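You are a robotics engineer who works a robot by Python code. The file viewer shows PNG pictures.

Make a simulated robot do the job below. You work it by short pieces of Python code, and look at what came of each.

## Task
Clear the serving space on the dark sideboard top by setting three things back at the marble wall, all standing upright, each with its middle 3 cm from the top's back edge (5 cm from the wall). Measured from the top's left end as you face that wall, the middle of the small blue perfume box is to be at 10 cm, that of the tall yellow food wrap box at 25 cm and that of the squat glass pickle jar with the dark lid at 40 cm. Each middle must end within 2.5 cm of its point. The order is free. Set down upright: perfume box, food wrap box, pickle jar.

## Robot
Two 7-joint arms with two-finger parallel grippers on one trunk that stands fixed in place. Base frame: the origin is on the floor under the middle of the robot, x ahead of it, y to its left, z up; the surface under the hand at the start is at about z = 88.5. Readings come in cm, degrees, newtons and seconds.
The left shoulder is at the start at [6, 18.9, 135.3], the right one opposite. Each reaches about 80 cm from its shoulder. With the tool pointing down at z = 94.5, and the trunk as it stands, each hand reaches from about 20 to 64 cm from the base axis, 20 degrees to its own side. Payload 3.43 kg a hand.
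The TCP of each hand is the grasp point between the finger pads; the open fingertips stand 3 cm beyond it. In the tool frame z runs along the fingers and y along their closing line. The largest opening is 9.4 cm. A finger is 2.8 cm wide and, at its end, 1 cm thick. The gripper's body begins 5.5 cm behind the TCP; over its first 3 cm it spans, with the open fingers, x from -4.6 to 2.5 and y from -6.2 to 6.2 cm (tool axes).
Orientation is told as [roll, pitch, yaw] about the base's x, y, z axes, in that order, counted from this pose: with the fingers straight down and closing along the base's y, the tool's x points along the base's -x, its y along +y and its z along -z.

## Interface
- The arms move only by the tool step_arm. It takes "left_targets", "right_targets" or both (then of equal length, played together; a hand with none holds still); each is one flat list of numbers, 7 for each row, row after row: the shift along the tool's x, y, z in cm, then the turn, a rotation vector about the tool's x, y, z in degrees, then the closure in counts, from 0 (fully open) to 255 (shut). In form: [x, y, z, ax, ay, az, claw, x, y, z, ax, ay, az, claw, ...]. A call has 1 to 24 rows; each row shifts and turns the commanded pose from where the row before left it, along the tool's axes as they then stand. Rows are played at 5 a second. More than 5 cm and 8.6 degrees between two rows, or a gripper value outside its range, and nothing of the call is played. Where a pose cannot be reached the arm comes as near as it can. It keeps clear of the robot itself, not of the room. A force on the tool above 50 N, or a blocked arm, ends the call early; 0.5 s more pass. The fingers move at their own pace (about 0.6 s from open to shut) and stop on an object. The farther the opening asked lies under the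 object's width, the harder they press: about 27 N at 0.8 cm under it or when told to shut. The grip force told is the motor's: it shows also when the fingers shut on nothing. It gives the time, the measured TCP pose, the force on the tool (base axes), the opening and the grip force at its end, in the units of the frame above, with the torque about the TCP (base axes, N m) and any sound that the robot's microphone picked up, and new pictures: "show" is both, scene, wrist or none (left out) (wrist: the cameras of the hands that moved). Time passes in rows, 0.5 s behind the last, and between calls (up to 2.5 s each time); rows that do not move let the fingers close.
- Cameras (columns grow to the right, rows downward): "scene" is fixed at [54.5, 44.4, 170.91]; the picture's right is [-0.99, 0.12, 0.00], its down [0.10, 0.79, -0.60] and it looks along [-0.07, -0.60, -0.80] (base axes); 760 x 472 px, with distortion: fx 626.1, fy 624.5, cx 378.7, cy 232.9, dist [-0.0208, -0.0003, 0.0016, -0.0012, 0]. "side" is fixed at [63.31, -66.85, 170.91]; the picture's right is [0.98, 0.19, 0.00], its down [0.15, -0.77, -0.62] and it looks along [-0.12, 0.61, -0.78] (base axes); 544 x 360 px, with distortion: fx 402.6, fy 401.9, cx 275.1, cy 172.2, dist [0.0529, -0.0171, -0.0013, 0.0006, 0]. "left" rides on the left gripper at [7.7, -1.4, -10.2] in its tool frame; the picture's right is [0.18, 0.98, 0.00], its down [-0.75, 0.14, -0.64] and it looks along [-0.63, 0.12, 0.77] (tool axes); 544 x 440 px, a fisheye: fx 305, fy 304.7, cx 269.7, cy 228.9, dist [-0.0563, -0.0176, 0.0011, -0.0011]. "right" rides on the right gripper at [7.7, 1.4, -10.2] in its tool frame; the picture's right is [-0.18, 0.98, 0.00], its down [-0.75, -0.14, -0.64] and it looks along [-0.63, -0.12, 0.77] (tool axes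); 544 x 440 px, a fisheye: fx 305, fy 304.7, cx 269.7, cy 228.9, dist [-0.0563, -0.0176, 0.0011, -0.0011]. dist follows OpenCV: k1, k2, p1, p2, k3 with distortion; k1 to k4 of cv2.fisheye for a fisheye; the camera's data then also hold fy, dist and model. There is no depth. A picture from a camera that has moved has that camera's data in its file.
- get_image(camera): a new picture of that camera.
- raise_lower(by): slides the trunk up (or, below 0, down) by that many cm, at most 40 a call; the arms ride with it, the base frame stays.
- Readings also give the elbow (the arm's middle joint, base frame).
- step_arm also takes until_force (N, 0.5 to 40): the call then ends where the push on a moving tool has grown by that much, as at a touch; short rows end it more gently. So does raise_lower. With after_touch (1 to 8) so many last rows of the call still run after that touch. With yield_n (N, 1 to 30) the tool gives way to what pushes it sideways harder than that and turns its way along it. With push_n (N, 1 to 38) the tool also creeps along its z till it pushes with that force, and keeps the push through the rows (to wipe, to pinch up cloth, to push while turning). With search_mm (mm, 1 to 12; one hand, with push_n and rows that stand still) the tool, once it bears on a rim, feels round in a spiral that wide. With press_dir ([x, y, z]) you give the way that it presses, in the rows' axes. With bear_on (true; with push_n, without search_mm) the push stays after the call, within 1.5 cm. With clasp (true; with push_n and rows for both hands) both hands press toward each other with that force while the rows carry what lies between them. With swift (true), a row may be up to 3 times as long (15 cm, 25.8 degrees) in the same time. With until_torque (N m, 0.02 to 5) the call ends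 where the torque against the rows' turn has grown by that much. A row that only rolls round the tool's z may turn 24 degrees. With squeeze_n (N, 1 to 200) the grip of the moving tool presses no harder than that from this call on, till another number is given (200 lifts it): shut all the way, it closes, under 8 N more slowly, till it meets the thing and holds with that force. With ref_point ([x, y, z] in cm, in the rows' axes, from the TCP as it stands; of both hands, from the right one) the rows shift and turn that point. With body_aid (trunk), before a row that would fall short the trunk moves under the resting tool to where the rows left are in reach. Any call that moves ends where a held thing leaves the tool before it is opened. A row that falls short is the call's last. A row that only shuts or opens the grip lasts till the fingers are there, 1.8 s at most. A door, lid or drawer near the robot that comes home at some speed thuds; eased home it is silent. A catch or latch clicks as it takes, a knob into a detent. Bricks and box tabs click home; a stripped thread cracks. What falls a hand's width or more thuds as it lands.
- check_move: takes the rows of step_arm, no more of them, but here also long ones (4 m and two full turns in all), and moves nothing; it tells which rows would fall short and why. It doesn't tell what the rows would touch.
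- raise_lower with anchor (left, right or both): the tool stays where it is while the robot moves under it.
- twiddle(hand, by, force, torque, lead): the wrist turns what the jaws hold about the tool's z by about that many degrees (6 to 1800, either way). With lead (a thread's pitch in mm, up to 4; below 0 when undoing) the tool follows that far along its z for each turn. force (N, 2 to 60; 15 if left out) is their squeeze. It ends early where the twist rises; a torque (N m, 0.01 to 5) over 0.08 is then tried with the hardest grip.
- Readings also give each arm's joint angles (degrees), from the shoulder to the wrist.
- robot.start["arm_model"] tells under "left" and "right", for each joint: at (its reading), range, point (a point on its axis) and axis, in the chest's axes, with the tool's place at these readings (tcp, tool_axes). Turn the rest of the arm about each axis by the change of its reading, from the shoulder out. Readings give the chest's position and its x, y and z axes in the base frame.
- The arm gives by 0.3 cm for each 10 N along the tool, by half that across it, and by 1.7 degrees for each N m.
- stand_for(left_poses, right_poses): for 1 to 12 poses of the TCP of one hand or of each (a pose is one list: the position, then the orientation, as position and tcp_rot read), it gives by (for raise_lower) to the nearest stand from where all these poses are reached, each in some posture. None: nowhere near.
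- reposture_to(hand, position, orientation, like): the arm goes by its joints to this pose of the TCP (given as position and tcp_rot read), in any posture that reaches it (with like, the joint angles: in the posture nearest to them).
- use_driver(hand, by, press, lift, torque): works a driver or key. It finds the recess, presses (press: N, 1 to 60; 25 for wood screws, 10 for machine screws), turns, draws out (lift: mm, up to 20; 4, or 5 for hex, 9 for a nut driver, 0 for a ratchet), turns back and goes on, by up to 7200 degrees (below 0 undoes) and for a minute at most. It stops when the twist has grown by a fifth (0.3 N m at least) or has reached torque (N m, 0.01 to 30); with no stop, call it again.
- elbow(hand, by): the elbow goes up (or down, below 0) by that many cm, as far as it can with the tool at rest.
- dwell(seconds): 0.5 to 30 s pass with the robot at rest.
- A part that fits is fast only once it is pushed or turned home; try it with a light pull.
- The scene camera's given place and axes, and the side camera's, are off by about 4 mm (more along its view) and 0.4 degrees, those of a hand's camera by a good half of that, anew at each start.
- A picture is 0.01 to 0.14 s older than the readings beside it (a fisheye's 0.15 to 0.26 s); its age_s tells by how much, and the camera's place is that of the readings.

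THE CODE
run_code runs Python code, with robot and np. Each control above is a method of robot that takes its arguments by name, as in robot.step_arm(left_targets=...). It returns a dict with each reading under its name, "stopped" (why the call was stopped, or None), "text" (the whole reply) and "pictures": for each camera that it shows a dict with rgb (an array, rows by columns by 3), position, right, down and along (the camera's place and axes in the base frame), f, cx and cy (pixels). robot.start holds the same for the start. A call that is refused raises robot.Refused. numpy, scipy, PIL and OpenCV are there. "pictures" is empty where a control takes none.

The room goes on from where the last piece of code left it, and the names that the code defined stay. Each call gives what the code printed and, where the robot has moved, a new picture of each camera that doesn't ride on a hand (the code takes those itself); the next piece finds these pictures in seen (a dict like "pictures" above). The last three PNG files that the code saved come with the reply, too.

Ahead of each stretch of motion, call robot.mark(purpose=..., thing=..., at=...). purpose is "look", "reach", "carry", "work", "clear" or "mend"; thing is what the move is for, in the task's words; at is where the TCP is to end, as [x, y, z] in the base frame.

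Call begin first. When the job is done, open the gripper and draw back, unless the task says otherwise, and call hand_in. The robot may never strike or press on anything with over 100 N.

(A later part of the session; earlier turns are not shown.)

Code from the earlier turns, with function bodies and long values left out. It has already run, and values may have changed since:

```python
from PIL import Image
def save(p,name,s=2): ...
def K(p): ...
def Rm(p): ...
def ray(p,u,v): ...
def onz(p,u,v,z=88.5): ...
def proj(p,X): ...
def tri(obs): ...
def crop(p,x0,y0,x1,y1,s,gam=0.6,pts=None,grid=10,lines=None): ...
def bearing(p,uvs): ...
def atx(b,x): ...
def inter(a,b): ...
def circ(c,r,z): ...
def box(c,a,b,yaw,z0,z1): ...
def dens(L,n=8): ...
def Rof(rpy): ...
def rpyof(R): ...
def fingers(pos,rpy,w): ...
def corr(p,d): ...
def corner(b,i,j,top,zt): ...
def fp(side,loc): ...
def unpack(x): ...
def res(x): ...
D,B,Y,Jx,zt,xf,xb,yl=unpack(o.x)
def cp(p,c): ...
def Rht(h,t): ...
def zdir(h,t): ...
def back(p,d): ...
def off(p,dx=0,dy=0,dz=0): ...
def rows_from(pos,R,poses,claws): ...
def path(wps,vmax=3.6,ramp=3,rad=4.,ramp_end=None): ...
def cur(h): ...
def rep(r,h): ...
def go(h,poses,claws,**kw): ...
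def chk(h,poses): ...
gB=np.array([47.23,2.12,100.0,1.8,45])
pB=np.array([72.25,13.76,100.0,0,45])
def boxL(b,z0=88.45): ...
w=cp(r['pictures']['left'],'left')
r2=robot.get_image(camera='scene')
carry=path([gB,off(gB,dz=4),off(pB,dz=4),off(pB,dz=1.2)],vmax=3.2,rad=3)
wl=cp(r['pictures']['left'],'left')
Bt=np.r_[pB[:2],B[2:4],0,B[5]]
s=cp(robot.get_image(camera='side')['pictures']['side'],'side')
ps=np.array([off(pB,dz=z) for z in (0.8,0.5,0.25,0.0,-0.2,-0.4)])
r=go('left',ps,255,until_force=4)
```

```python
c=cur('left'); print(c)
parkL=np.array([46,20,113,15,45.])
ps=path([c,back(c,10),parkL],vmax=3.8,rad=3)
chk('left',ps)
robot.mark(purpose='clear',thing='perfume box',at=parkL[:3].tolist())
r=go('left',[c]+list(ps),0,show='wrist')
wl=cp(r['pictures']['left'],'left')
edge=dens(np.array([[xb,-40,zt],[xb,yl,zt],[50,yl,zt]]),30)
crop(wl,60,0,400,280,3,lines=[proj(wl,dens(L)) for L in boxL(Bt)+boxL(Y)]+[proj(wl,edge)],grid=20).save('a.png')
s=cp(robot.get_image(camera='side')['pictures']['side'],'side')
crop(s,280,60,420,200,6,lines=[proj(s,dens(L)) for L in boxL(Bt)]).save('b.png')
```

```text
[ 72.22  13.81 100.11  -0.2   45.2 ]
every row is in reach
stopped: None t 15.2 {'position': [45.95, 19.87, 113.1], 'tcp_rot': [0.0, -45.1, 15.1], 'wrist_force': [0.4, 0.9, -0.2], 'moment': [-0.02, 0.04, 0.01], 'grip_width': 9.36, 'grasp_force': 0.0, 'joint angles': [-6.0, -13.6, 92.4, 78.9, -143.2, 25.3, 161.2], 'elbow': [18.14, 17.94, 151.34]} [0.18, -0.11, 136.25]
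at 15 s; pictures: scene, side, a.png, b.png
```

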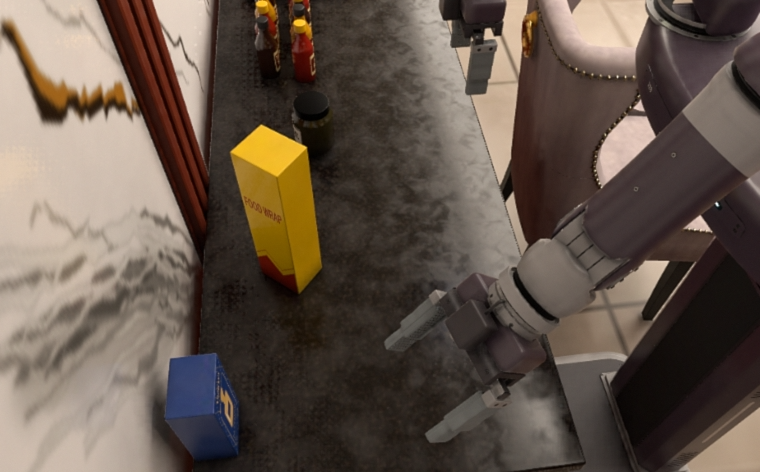

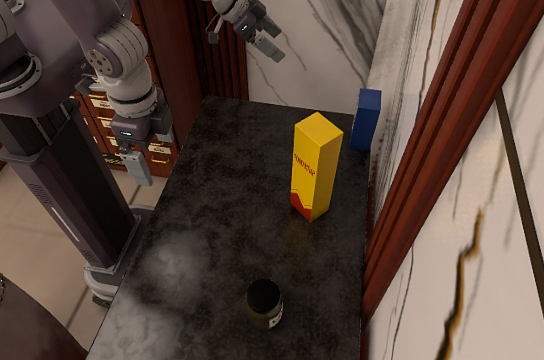

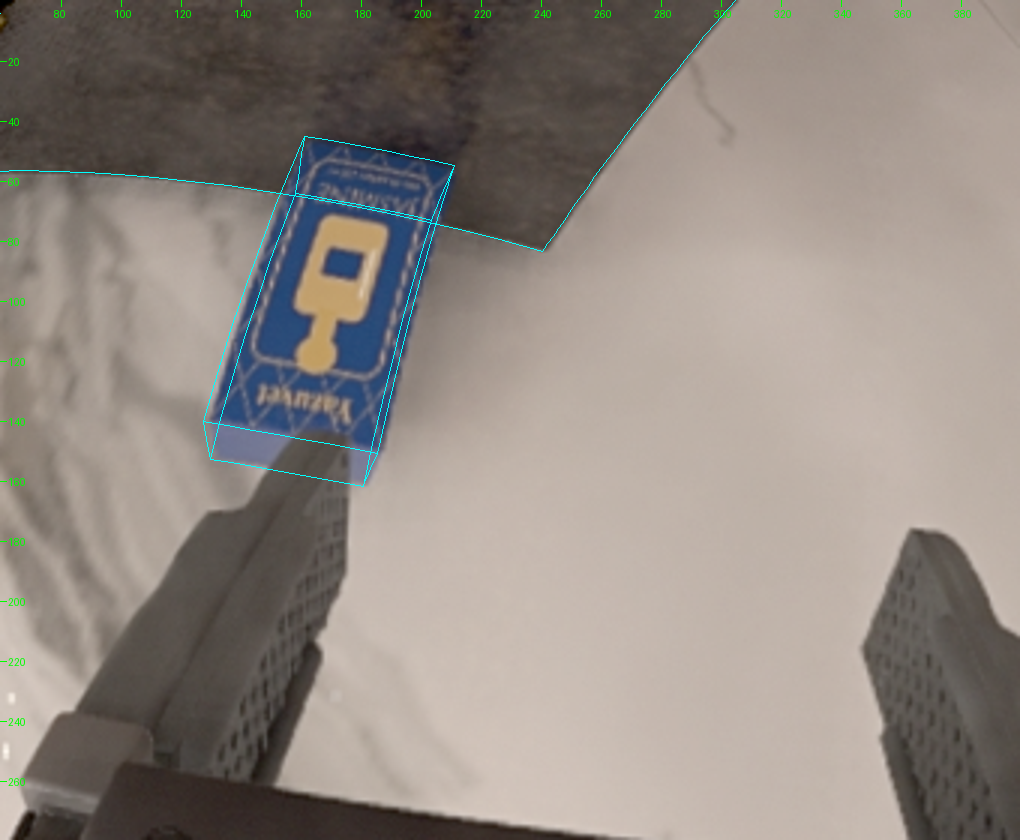

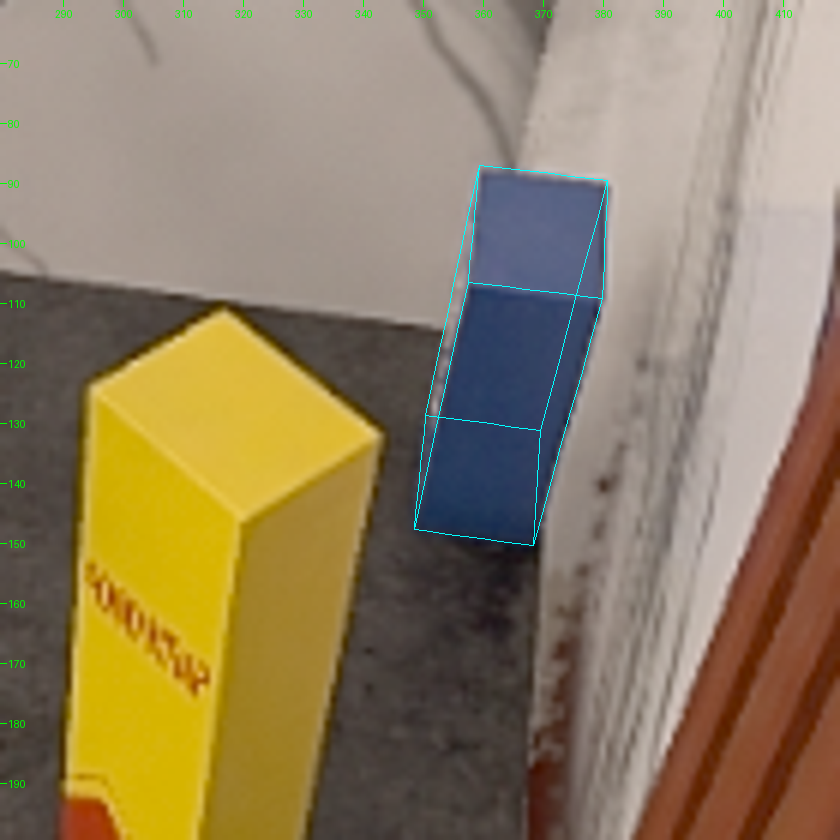

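```python
gY=np.array([61.38,-10.99,111.9,49.5,45]); pY=np.array([72.2,-1.24,111.9,0,45])
ps=path([cur('right'),back(gY,13),back(gY,9)],rad=6,vmax=3.8)
chk('right',ps)
robot.mark(purpose='reach',thing='food wrap box',at=gY[:3].tolist())
r=go('right',ps,0,show='wrist')
w=cp(r['pictures']['right'],'right')
crop(w,60,0,480,340,3,lines=[proj(w,dens(L)) for L in boxL(Y)+boxL(Bt)]+[proj(w,edge)],grid=20).save('a.png')
```

```text
every row is in reach
stopped: None t 19.2 {'position': [57.1, -15.86, 118.41], 'tcp_rot': [0.0, -44.9, 49.5], 'wrist_force': [0.4, 0.0, 0.1], 'moment': [-0.01, 0.02, 0.0], 'grip_width': 9.39, 'grasp_force': 0.1, 'joint angles': [10.8, 18.5, 63.1, 55.0, 69.2, 41.0, -114.5], 'elbow': [27.15, -22.86, 150.0]} [0.22, -0.11, 136.29]
at 19 s; pictures: scene, side, a.png
```

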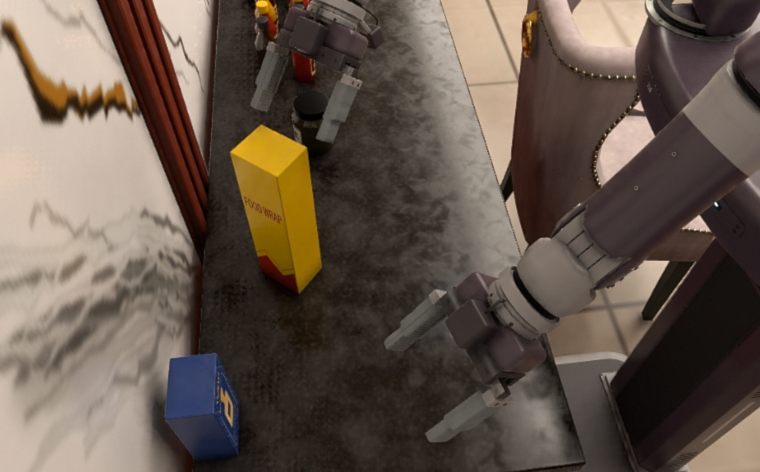

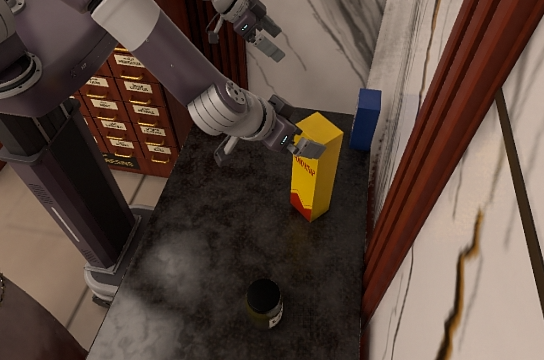

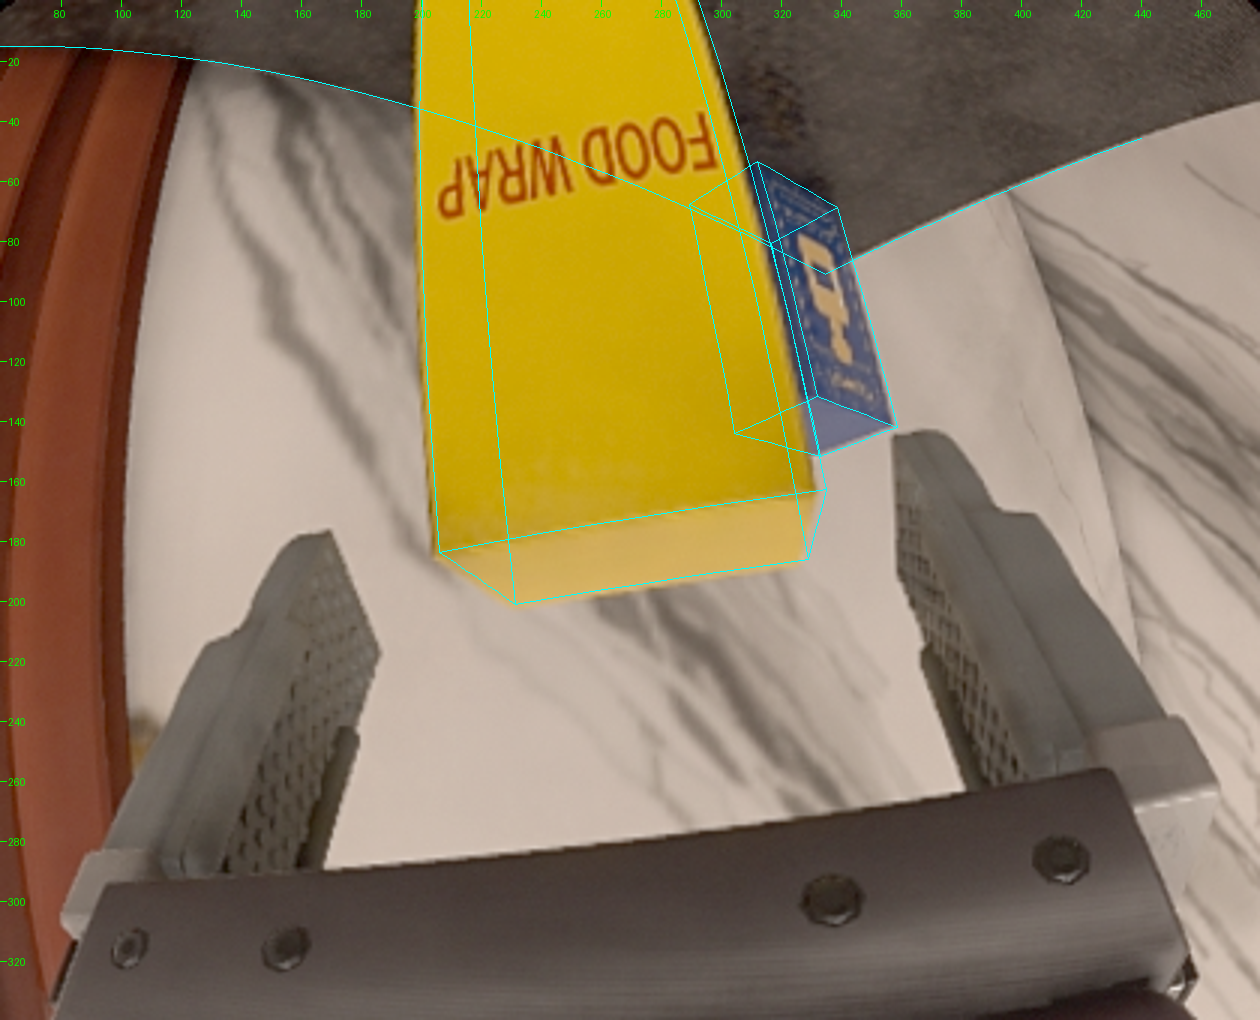

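```python
gY=off(gY,0.15,-0.13)
ap=path([cur('right'),gY],vmax=2.6,ramp=1.5,ramp_end=2)
mid=np.array([68.0,-2.6,gY[2]+3.5,5,45])
carry=path([gY,off(gY,dz=3.5),mid,off(pY,dz=3.0),off(pY,dz=1.2)],vmax=3.0,rad=3)
print(carry)
chk('right',list(ap)+list(carry))
r=go('right',list(ap)+[gY,gY],[0]*len(ap)+[255,255],squeeze_n=18,show='wrist')
w=cp(r['pictures']['right'],'right')
Y2=Y.copy();Y2[:2]+=[.1,-.09]
crop(w,0,0,544,380,2,lines=[proj(w,dens(L)) for L in boxL(Y2)],grid=20).save('a.png')
```

```text
[[ 61.53 -11.12 112.38  49.5   45.  ]
 [ 61.56 -11.08 113.83  49.29  45.  ]
 [ 62.09 -10.39 115.36  45.66  45.  ]
 [ 62.85  -9.38 115.4   40.4   45.  ]
 [ 63.62  -8.37 115.4   35.14  45.  ]
 [ 64.38  -7.36 115.4   29.87  45.  ]
 [ 65.15  -6.35 115.4   24.61  45.  ]
 [ 65.91  -5.35 115.4   19.35  45.  ]
 [ 66.68  -4.34 115.4   14.09  45.  ]
 [ 67.47  -3.33 115.4    8.82  45.  ]
 [ 69.3   -2.21 115.24   3.63  45.  ]
 [ 71.52  -1.46 114.74   0.81  45.  ]
 [ 72.2   -1.24 113.58   0.    45.  ]
 [ 72.2   -1.24 113.1    0.    45.  ]]
every row is in reach
stopped: None t 21.7 {'position': [61.43, -10.97, 112.04], 'tcp_rot': [0.2, -44.7, 49.6], 'wrist_force': [-0.4, 0.4, -0.3], 'mean force': [-0.5, 0.33, 0.16], 'moment': [0.02, -0.05, 0.0], 'grip_width': 7.87, 'grasp_force': 16.3, 'joint angles': [3.9, 37.1, 58.1, 42.0, 73.0, 36.4, -113.0], 'elbow': [30.92, -20.24, 144.05]} [0.29, -0.07, 136.28]
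at 22 s; pictures: scene, side, a.png
```

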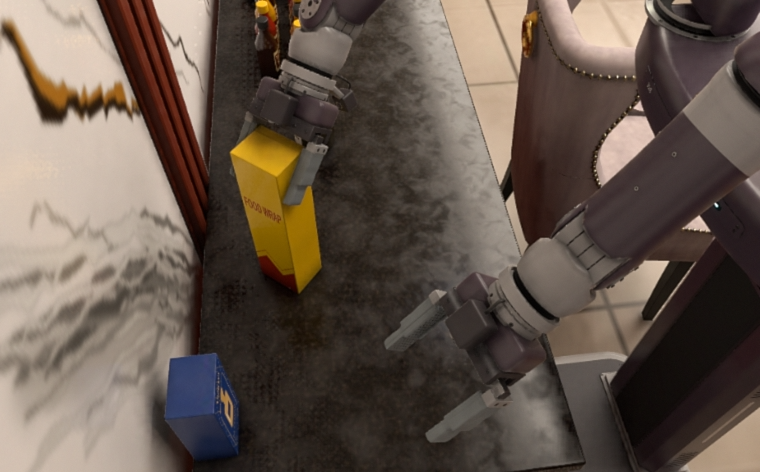

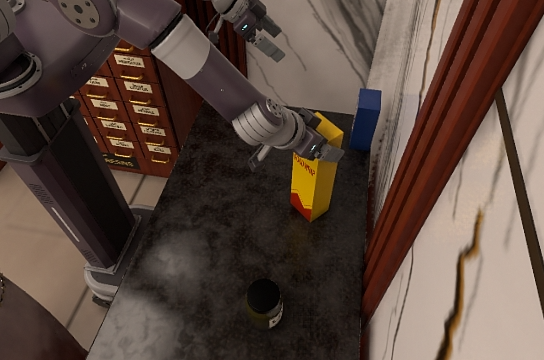

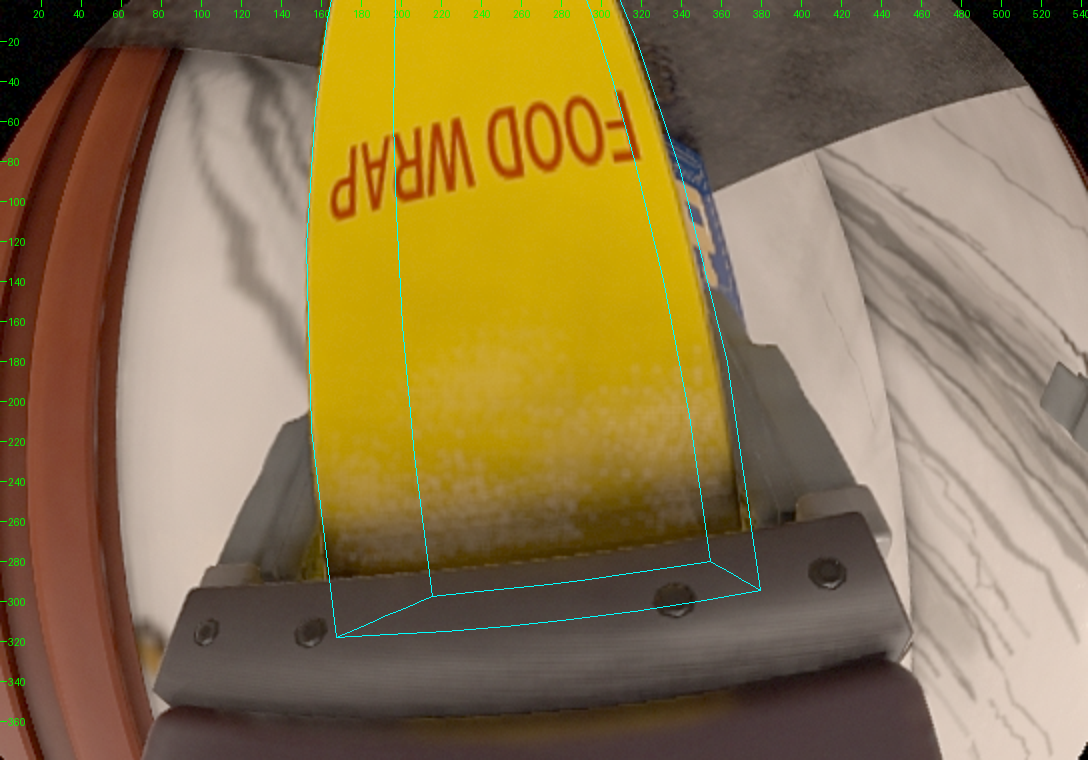

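```python
robot.mark(purpose='carry',thing='food wrap box',at=pY[:3].tolist())
r=go('right',carry,255,show='wrist')
Yt=np.r_[pY[:2],Y[2:4],0,Y[5]]
w=cp(r['pictures']['right'],'right')
crop(w,0,0,544,380,2,lines=[proj(w,dens(L)) for L in boxL(Yt,88.45+1.2)]+[proj(w,edge)],grid=20).save('a.png')
s=cp(robot.get_image(camera='side')['pictures']['side'],'side')
s2=cp(robot.get_image(camera='scene')['pictures']['scene'],'scene')
a=crop(s,300,60,420,220,6,lines=[proj(s,dens(L)) for L in boxL(Yt,88.45+1.2)])
b=crop(s2,110,150,290,390,4,lines=[proj(s2,dens(L)) for L in boxL(Yt,88.45+1.2)])
Image.fromarray(np.hstack([a,b])).save('b.png')
```

```text
stopped: None t 25.6 {'position': [72.15, -1.17, 113.09], 'tcp_rot': [-0.1, -44.9, 0.1], 'wrist_force': [0.0, -0.5, -2.8], 'moment': [0.01, 0.02, -0.01], 'grip_width': 7.87, 'grasp_force': 15.3, 'joint angles': [-18.9, 73.2, -1.5, 58.5, 114.5, -14.7, -101.7], 'elbow': [35.53, -8.52, 142.39]} [0.27, 0.0, 136.25]
at 26 s; pictures: scene, side, a.png, b.png
```

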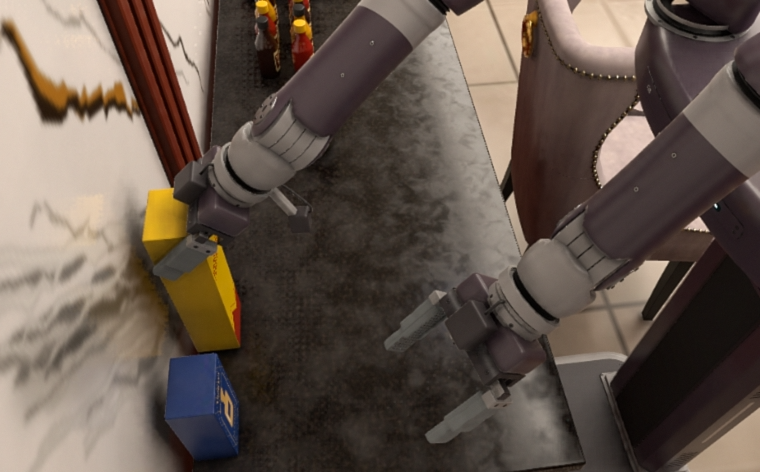

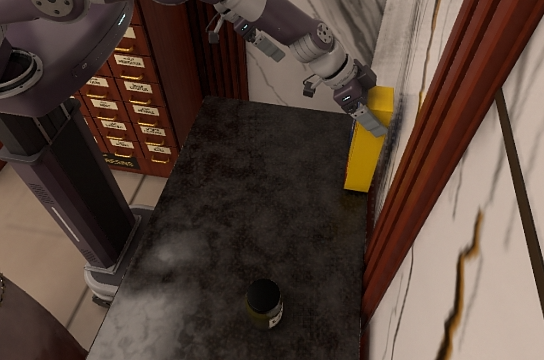

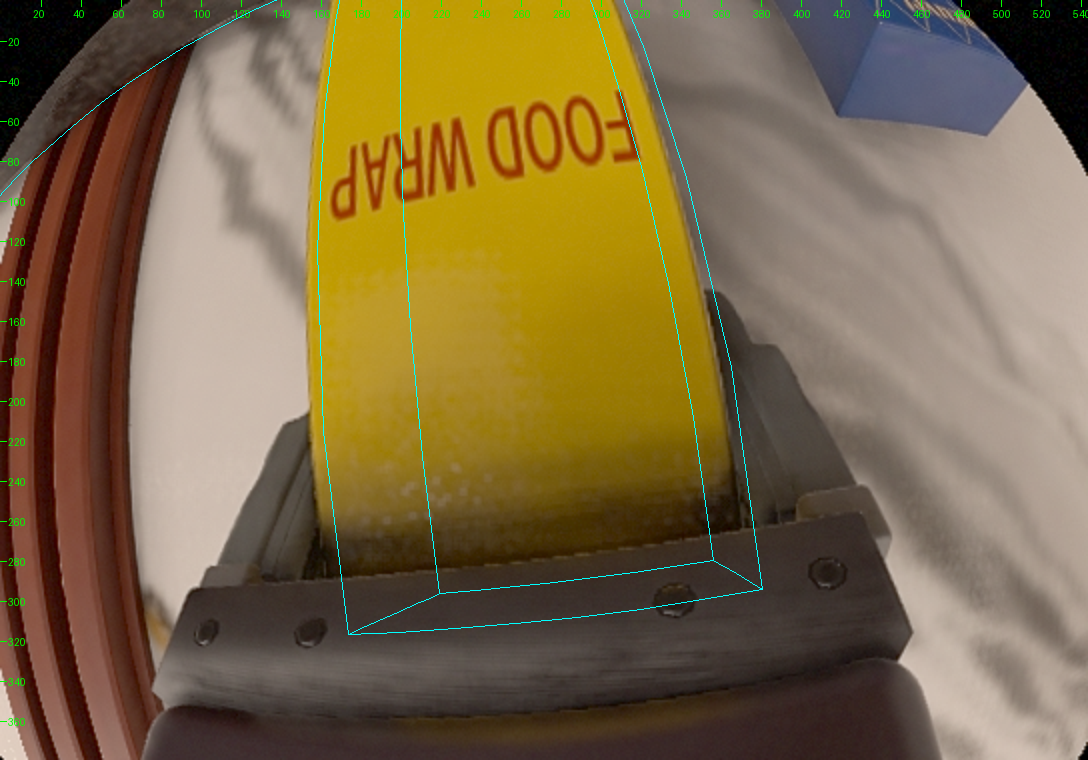

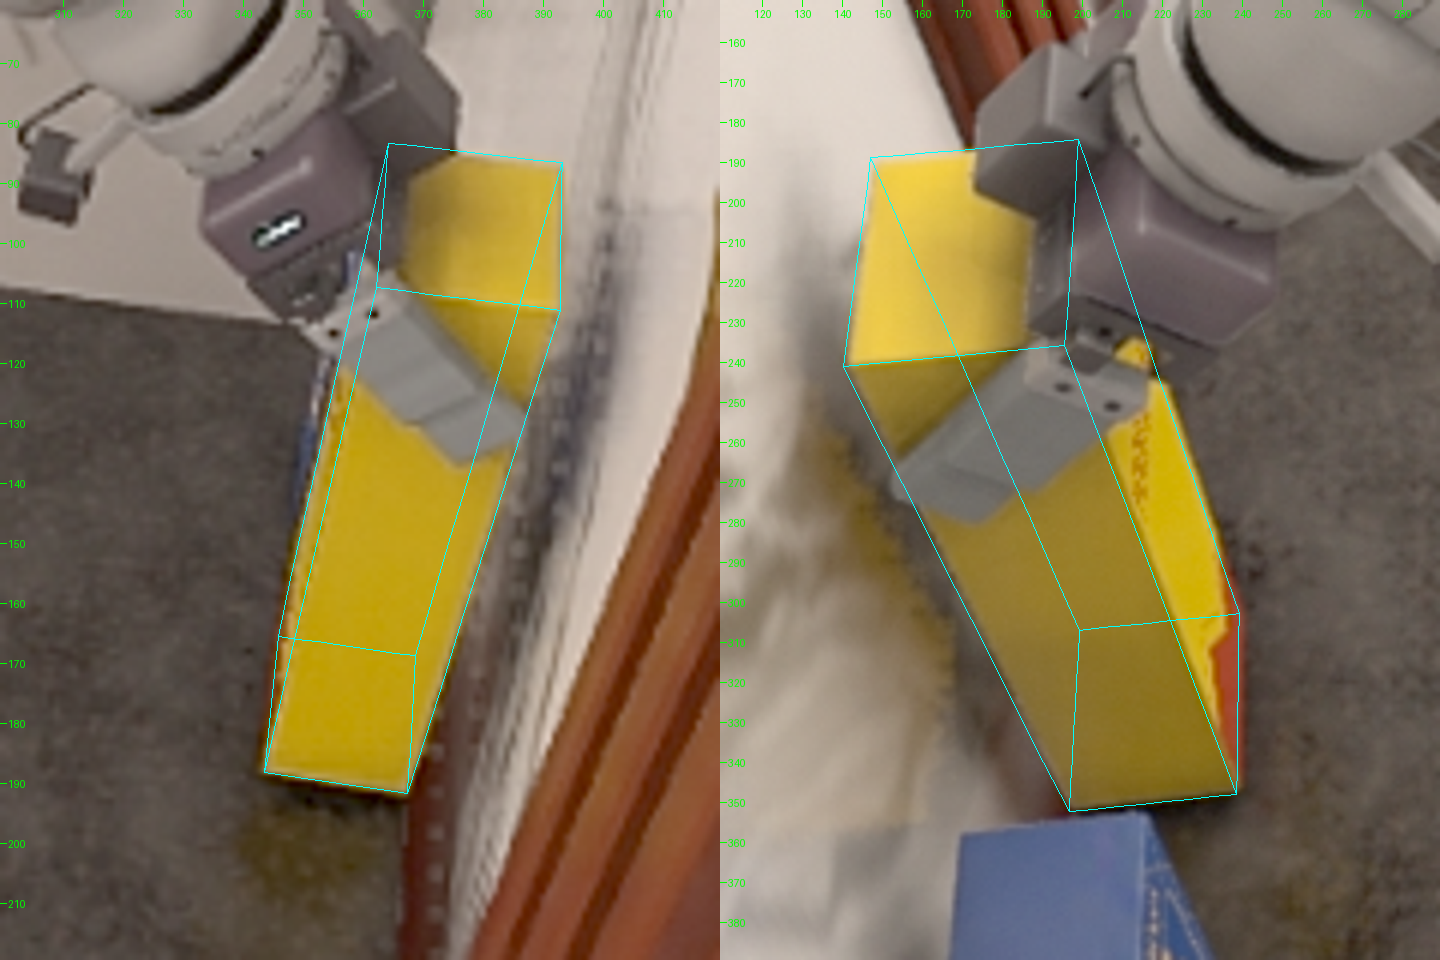

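```python
ps=np.array([off(pY,dz=z) for z in (0.8,0.5,0.25,0.0,-0.2,-0.4)])
r=go('right',ps,255,until_force=4)
```

```text
stopped: stopped in row 6 (right hand): the force on the tool changed by as much as was asked; the commanded pose now lies on the row's line, as far along as the tool got t 27.6 {'position': [72.08, -1.36, 112.11], 'tcp_rot': [0.0, -44.9, 0.1], 'wrist_force': [-0.6, 0.9, -2.3], 'moment': [0.01, -0.02, 0.01], 'grip_width': 7.87, 'grasp_force': 16.4, 'joint angles': [-18.9, 74.5, -0.7, 57.1, 112.5, -14.4, -99.6], 'elbow': [35.64, -8.66, 141.8]} [0.26, 0.0, 136.25]
at 28 s; pictures: scene, side
```

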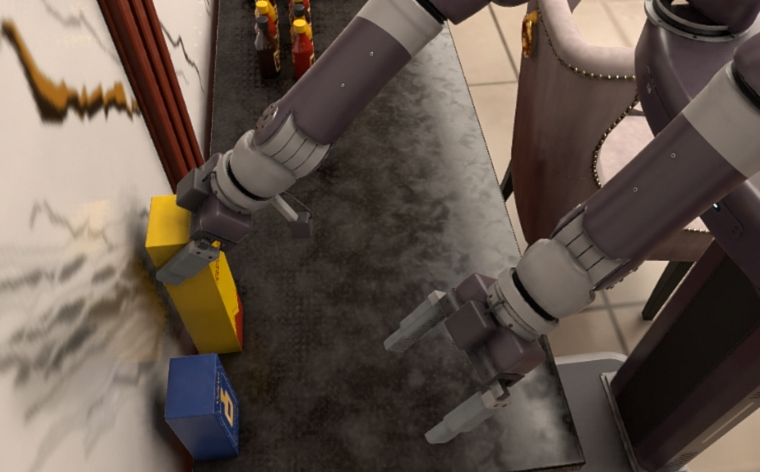

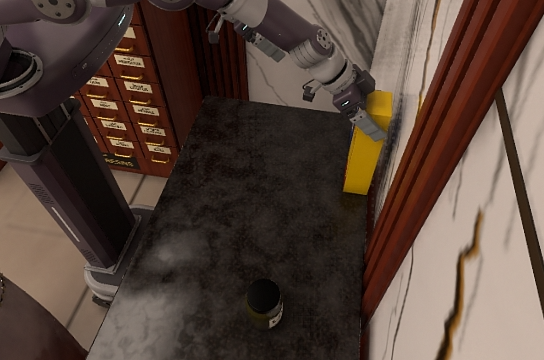

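```python
c=cur('right')
cl=np.array([62.0,-2.5,116.5,-1,46])
ps=path([c,[65.5,c[1],116.5,0,45],cl],vmax=3.4,rad=2.5,ramp=2.5,ramp_end=1.5)
hJ=-27.; uJ=np.array([np.cos(np.radians(hJ)),np.sin(np.radians(hJ))])
gJ=np.r_[Jx[:2]-0.5*uJ,94.1,hJ,52]
pJ=np.array([71.7,-16.18,94.1,-7,52])
ps2=path([cl,back(gJ,14),back(gJ,9.5)],vmax=4.2,rad=6,ramp=2)
print(ps,len(ps2))
chk('right',list(ps)+list(ps2))
robot.mark(purpose='clear',thing='food wrap box',at=cl[:3].tolist())
r=go('right',[c]+list(ps),0)
if not r['stopped']:
    robot.mark(purpose='reach',thing='pickle jar',at=gJ[:3].tolist())
    r=go('right',ps2,0,show='wrist')
    w=cp(r['pictures']['right'],'right')
    def jarL(p,c,dz=0): return [proj(p,circ(c,3.0,Jx[2]+dz)),proj(p,circ(c,3.55,95.2+dz)),proj(p,circ(c,3.55,88.8+dz))]
    crop(w,60,0,480,340,3,lines=jarL(w,Jx)+[proj(w,edge)],grid=20).save('a.png')
```

```text
[[ 71.62  -1.36 112.42   0.09  44.91]
 [ 70.24  -1.36 113.34   0.07  44.93]
 [ 67.95  -1.36 114.87   0.04  44.96]
 [ 65.51  -1.54 116.13  -0.15  45.15]
 [ 62.88  -2.21 116.5   -0.75  45.75]
 [ 62.    -2.5  116.5   -1.    46.  ]] 12
every row is in reach
stopped: None t 29.7 {'position': [61.93, -2.4, 116.33], 'tcp_rot': [0.2, -45.9, -1.0], 'wrist_force': [0.9, 0.7, 0.4], 'moment': [0.0, -0.02, -0.01], 'grip_width': 9.35, 'grasp_force': 0.0, 'joint angles': [-22.2, 33.8, 41.8, 67.0, 69.5, -17.4, -52.0], 'elbow': [29.08, -9.42, 150.14]} [0.23, 0.04, 136.29]
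stopped: None t 32.5 {'position': [48.99, -35.05, 99.77], 'tcp_rot': [-0.2, -52.0, -26.6], 'wrist_force': [0.6, 0.7, 0.5], 'moment': [0.02, 0.0, -0.02], 'grip_width': 9.35, 'grasp_force': 0.1, 'joint angles': [17.4, 37.0, 79.4, 55.0, 10.9, -43.7, -2.2], 'elbow': [27.08, -25.56, 138.86]} [0.0, 0.06, 136.26]
at 32 s; pictures: scene, side, a.png
```

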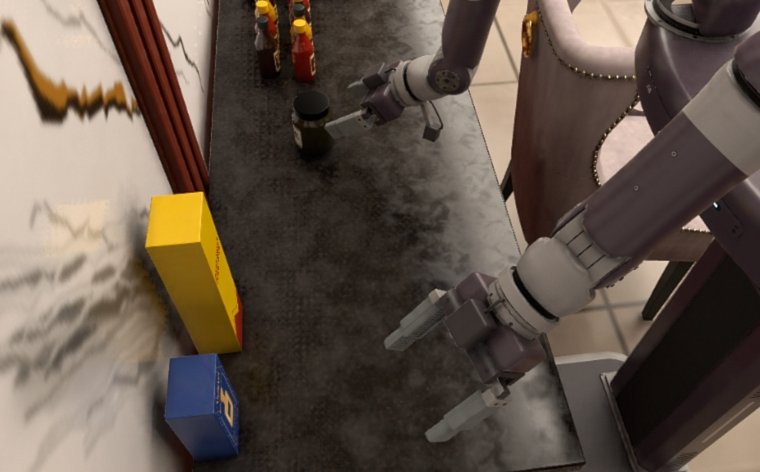

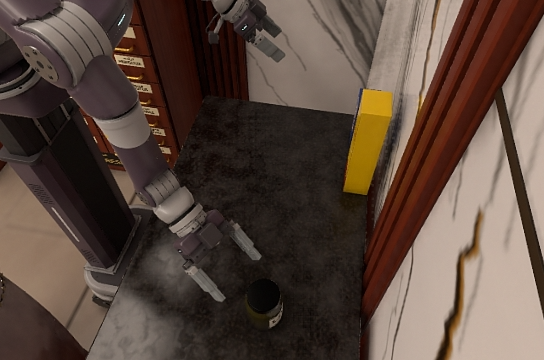

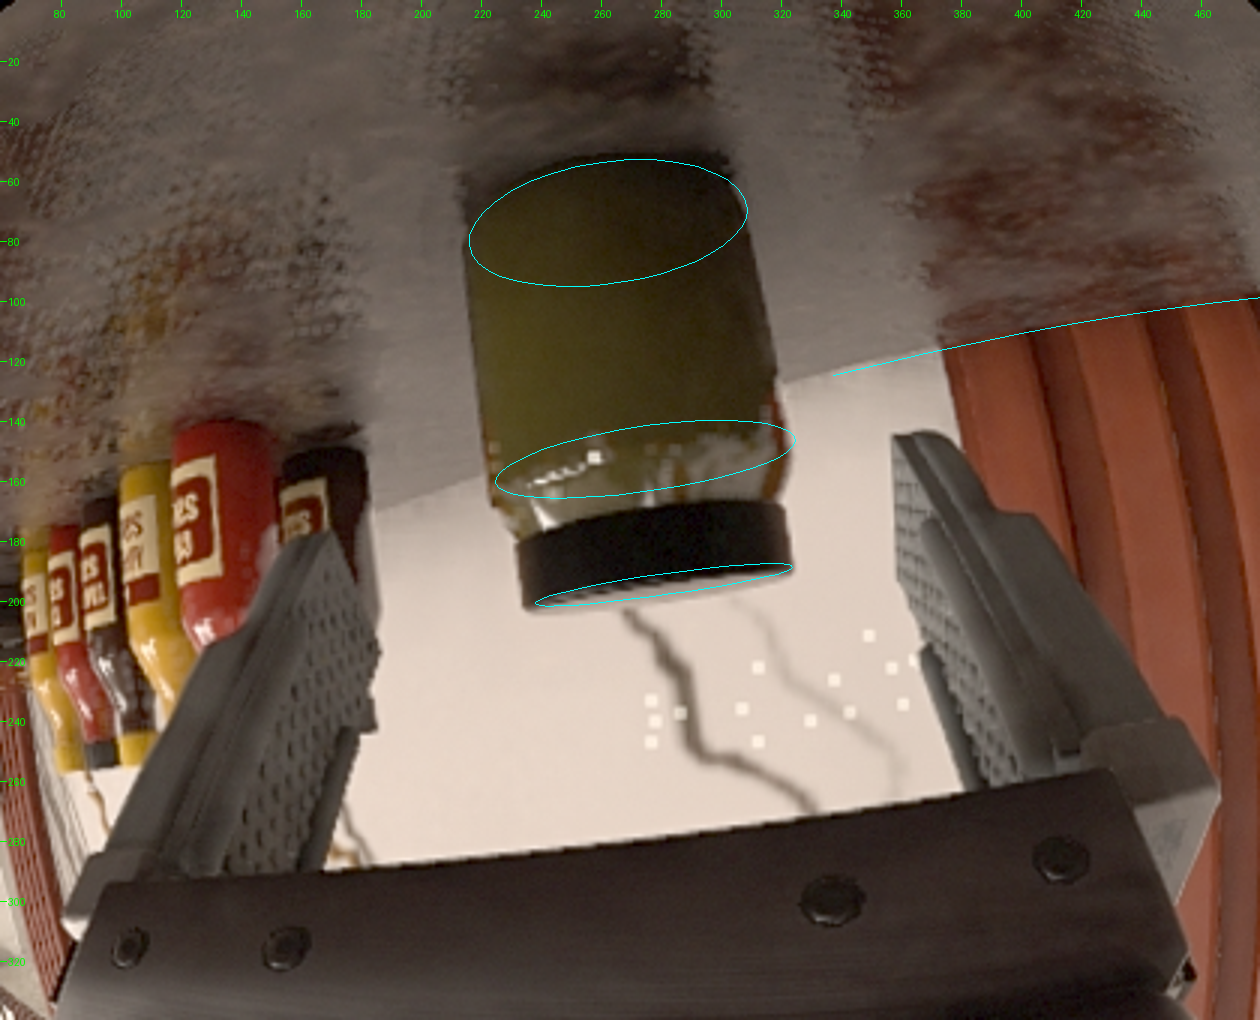

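```python
gJ=off(gJ,-0.05,-0.11)
ap=path([cur('right'),gJ],vmax=2.6,ramp=1.5,ramp_end=2)
mid=np.array([65.5,-17.5,gJ[2]+3.5,-9,52])
carry=path([gJ,off(gJ,dz=3.5),mid,off(pJ,dz=3.0),off(pJ,dz=1.2)],vmax=3.0,rad=3)
print(carry)
chk('right',list(ap)+list(carry)+[off(pJ,dz=-.5)])
r=go('right',list(ap)+[gJ,gJ],[0]*len(ap)+[255,255],squeeze_n=25,show='wrist')
w=cp(r['pictures']['right'],'right')
crop(w,0,0,544,380,2,lines=jarL(w,Jx[:2]+[-.05,-.11]),grid=20).save('a.png')
```

```text
[[ 55.47 -38.6   94.56 -27.    52.  ]
 [ 55.51 -38.53  95.93 -26.93  52.  ]
 [ 56.17 -37.14  97.46 -25.75  52.  ]
 [ 57.34 -34.66  97.6  -23.64  52.  ]
 [ 58.52 -32.18  97.6  -21.52  52.  ]
 [ 59.71 -29.69  97.6  -19.4   52.  ]
 [ 60.89 -27.21  97.6  -17.28  52.  ]
 [ 62.07 -24.72  97.6  -15.16  52.  ]
 [ 63.25 -22.24  97.6  -13.04  52.  ]
 [ 64.44 -19.75  97.6  -10.92  52.  ]
 [ 66.26 -17.74  97.52  -9.07  52.  ]
 [ 68.82 -16.79  97.33  -7.93  52.  ]
 [ 70.99 -16.33  96.83  -7.23  52.  ]
 [ 71.7  -16.18  95.76  -7.    52.  ]
 [ 71.7  -16.18  95.3   -7.    52.  ]]
every row is in reach
stopped: None t 35.5 {'position': [55.62, -38.49, 93.98], 'tcp_rot': [-0.2, -51.8, -27.0], 'wrist_force': [0.1, -1.7, 0.4], 'mean force': [-0.14, -0.07, 0.87], 'moment': [-0.26, 0.05, 0.01], 'grip_width': 7.47, 'grasp_force': 27.2, 'joint angles': [19.1, 63.8, 61.6, 36.0, 11.7, -33.6, -4.9], 'elbow': [29.72, -27.07, 131.19]} [0.19, -0.09, 136.26]
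at 36 s; pictures: scene, side, a.png
```

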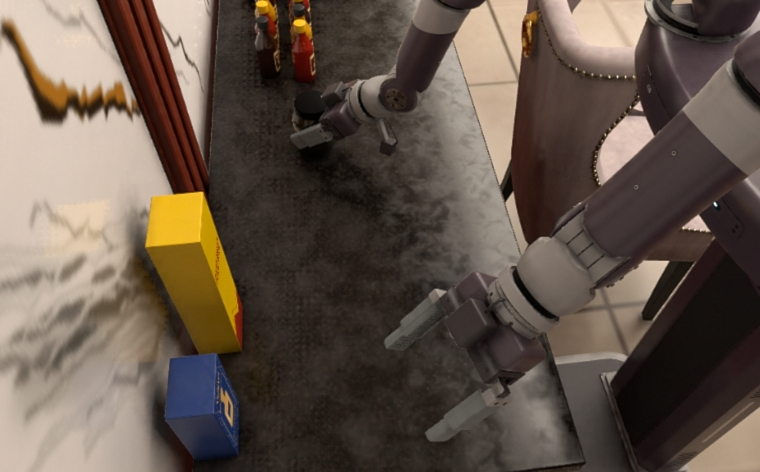

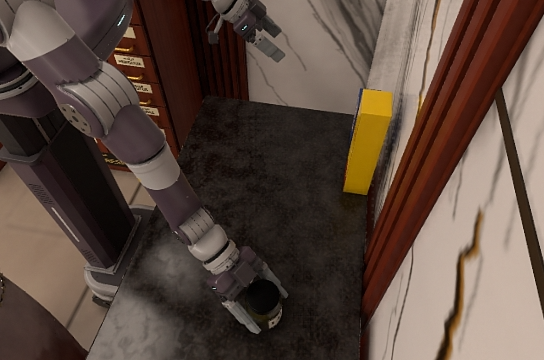

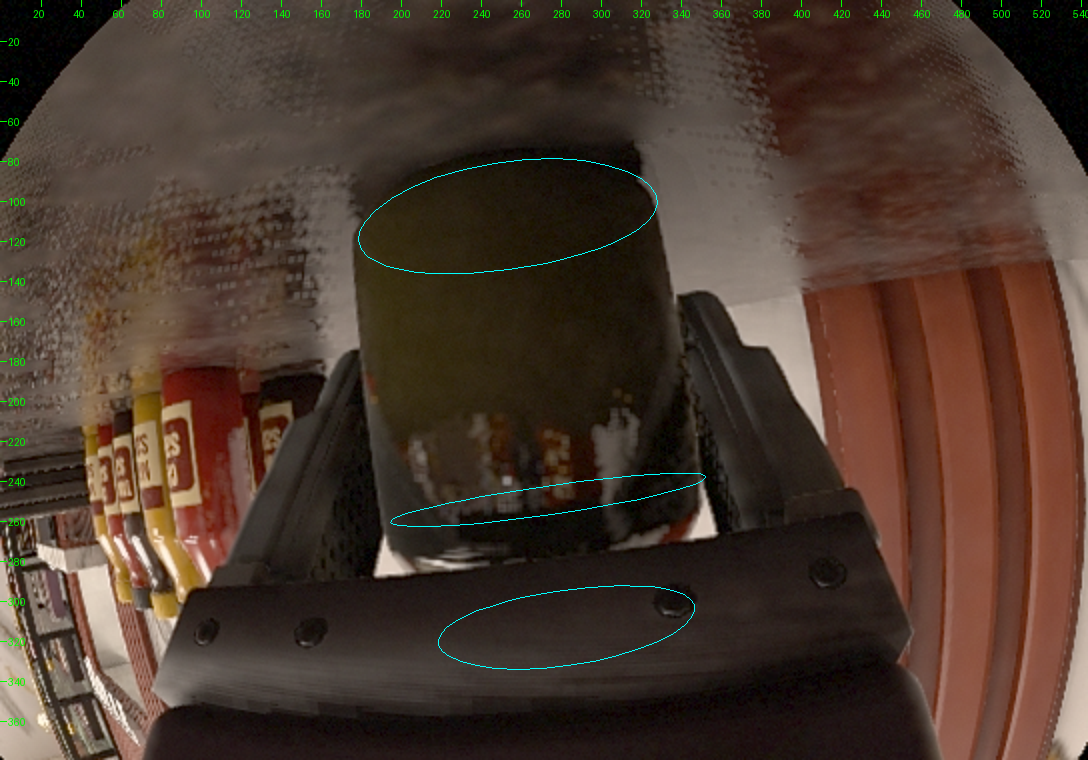

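```python
print(onz(w,524,128,zt),onz(w,401,145,zt))
robot.mark(purpose='carry',thing='pickle jar',at=pJ[:3].tolist())
r=go('right',carry,255,show='wrist')
Jt=np.array([72.15,-16.24])
w=cp(r['pictures']['right'],'right')
crop(w,0,0,544,380,2,lines=jarL(w,Jt,1.2)+[proj(w,edge)],grid=20).save('a.png')
s=cp(robot.get_image(camera='side')['pictures']['side'],'side')
s2=cp(robot.get_image(camera='scene')['pictures']['scene'],'scene')
a=crop(s,300,160,400,280,7,lines=jarL(s,Jt,1.2))
b=crop(s2,170,160,270,280,7,lines=jarL(s2,Jt,1.2))
Image.fromarray(np.hstack([a,b])).save('b.png')
```

```text
[ 73.53 -20.59  88.43] [ 73.87 -34.61  88.43]
stopped: None t 39.0 {'position': [71.64, -15.95, 97.3], 'tcp_rot': [-0.3, -53.1, -7.0], 'wrist_force': [-12.2, -5.8, 42.8], 'moment': [-0.04, 0.22, -0.01], 'grip_width': 6.97, 'grasp_force': 27.1, 'joint angles': [-5.8, 91.5, 17.3, 30.1, 44.1, -15.2, -35.3], 'elbow': [35.72, -15.97, 127.0]} [-0.64, 0.05, 136.23]
at 39 s; pictures: scene, side, a.png, b.png
```

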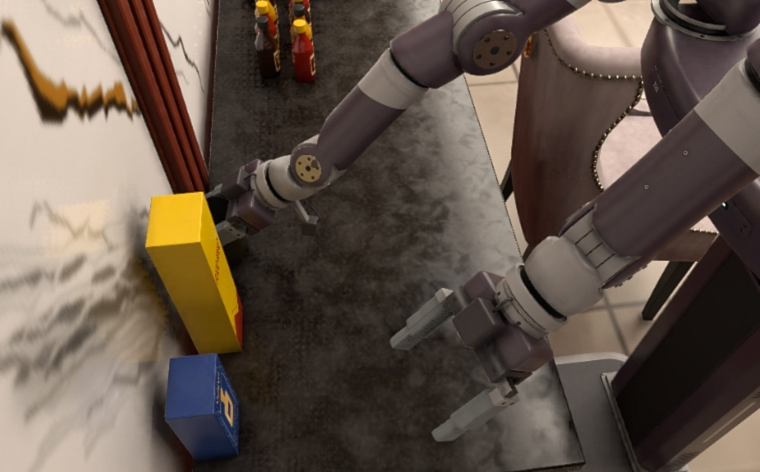

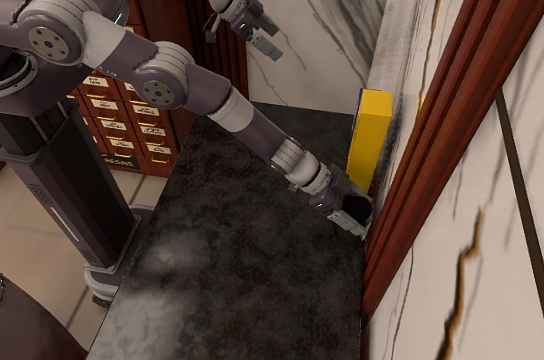

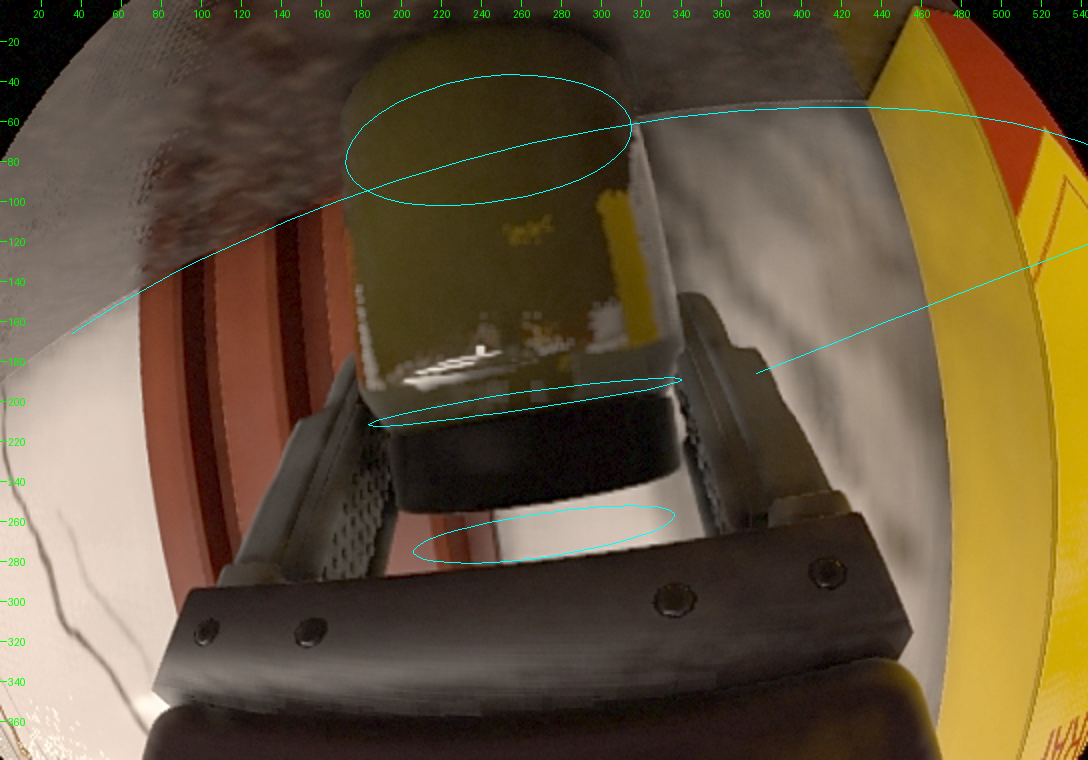

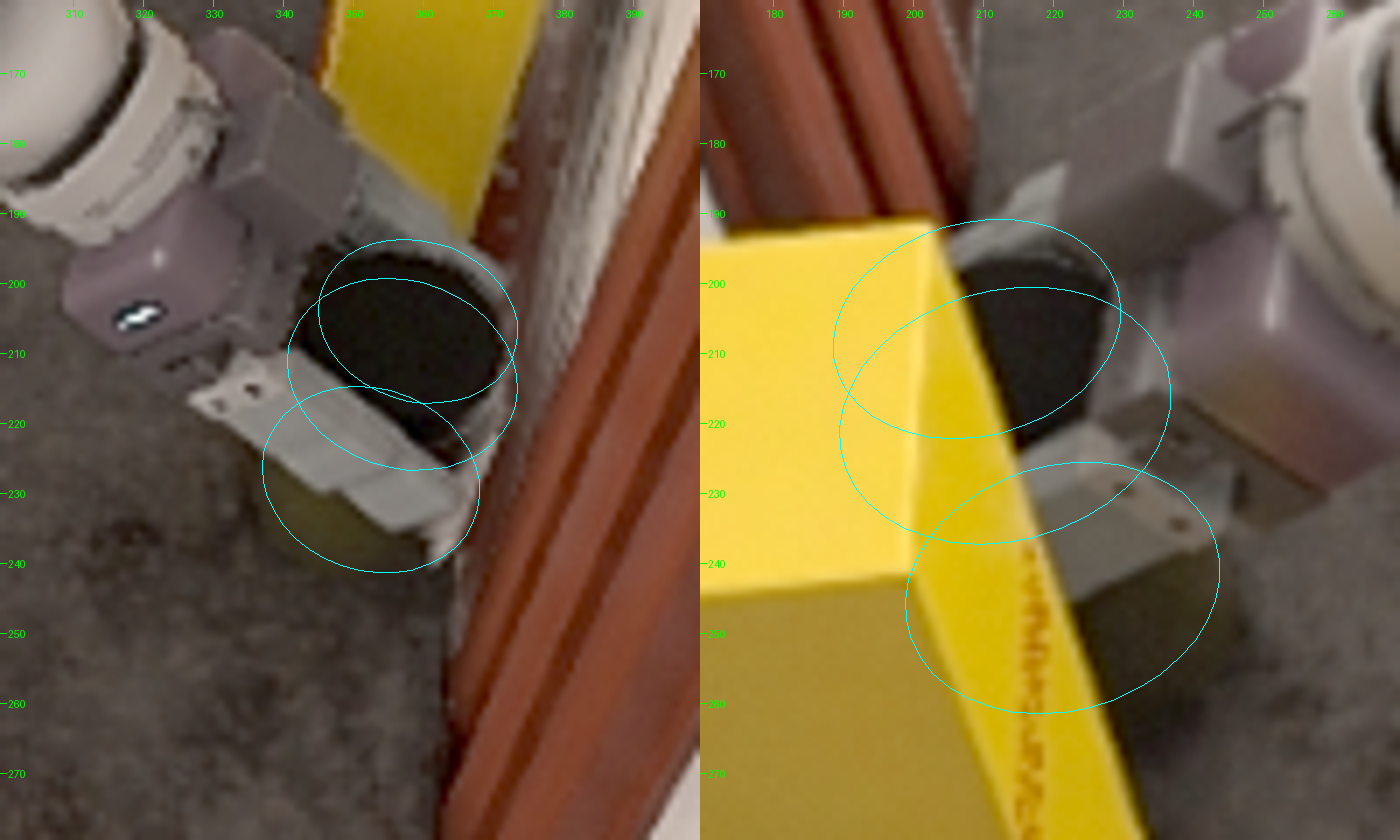

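```python
print(r['text'])
w=cp(robot.get_image(camera='right')['pictures']['right'],'right')
def jarL(p,c,dz=0): return [proj(p,circ(c,3.15,98.2+dz)),proj(p,circ(c,3.15,96.6+dz)),proj(p,circ(c,3.58,95.2+dz)),proj(p,circ(c,3.58,88.8+dz))]
Jg=np.array([72.05,-16.1])
crop(w,130,0,400,300,4,gam=.5,lines=jarL(w,Jg),grid=20).save('a.png')
a=crop(s,320,180,390,260,10,gam=.45,lines=jarL(s,Jg))
b=crop(s2,190,190,260,270,10,gam=.45,lines=jarL(s2,Jg))
Image.fromarray(np.hstack([a,b])).save('b.png')
```

```text
t: 39.0
left_position: [45.43, 19.93, 113.39]
left_tcp_rot: [0.0, -45.3, 15.2]
left_wrist_force: [0.1, 0.2, 0.4]
left_moment: [-0.01, 0.01, 0.0]
left_grip_width: 9.36
left_grasp_force: 0.0
left_joint angles: [-6.0, -13.2, 92.2, 78.7, -142.9, 25.3, 160.9]
left_elbow: [18.59, 17.46, 151.16]
right_position: [71.64, -15.95, 97.3]
right_tcp_rot: [-0.3, -53.1, -7.0]
right_wrist_force: [-12.2, -5.8, 42.8]
right_moment: [-0.04, 0.22, -0.01]
right_grip_width: 6.97
right_grasp_force: 27.1
right_joint angles: [-5.8, 91.5, 17.3, 30.1, 44.1, -15.2, -35.3]
right_elbow: [35.72, -15.97, 127.0]
right joints allow a turn about the tool's z of: [250.0, -140.0]
trunk travel left (down, up): [-93.5, 5.5]
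chest position: [-0.64, 0.05, 136.23]
chest axes: [[1.0, -0.0004, 0.0048], [0.0004, 1.0, -0.0002], [-0.0048, 0.0002, 1.0]]
at 39 s; pictures: a.png, b.png
```

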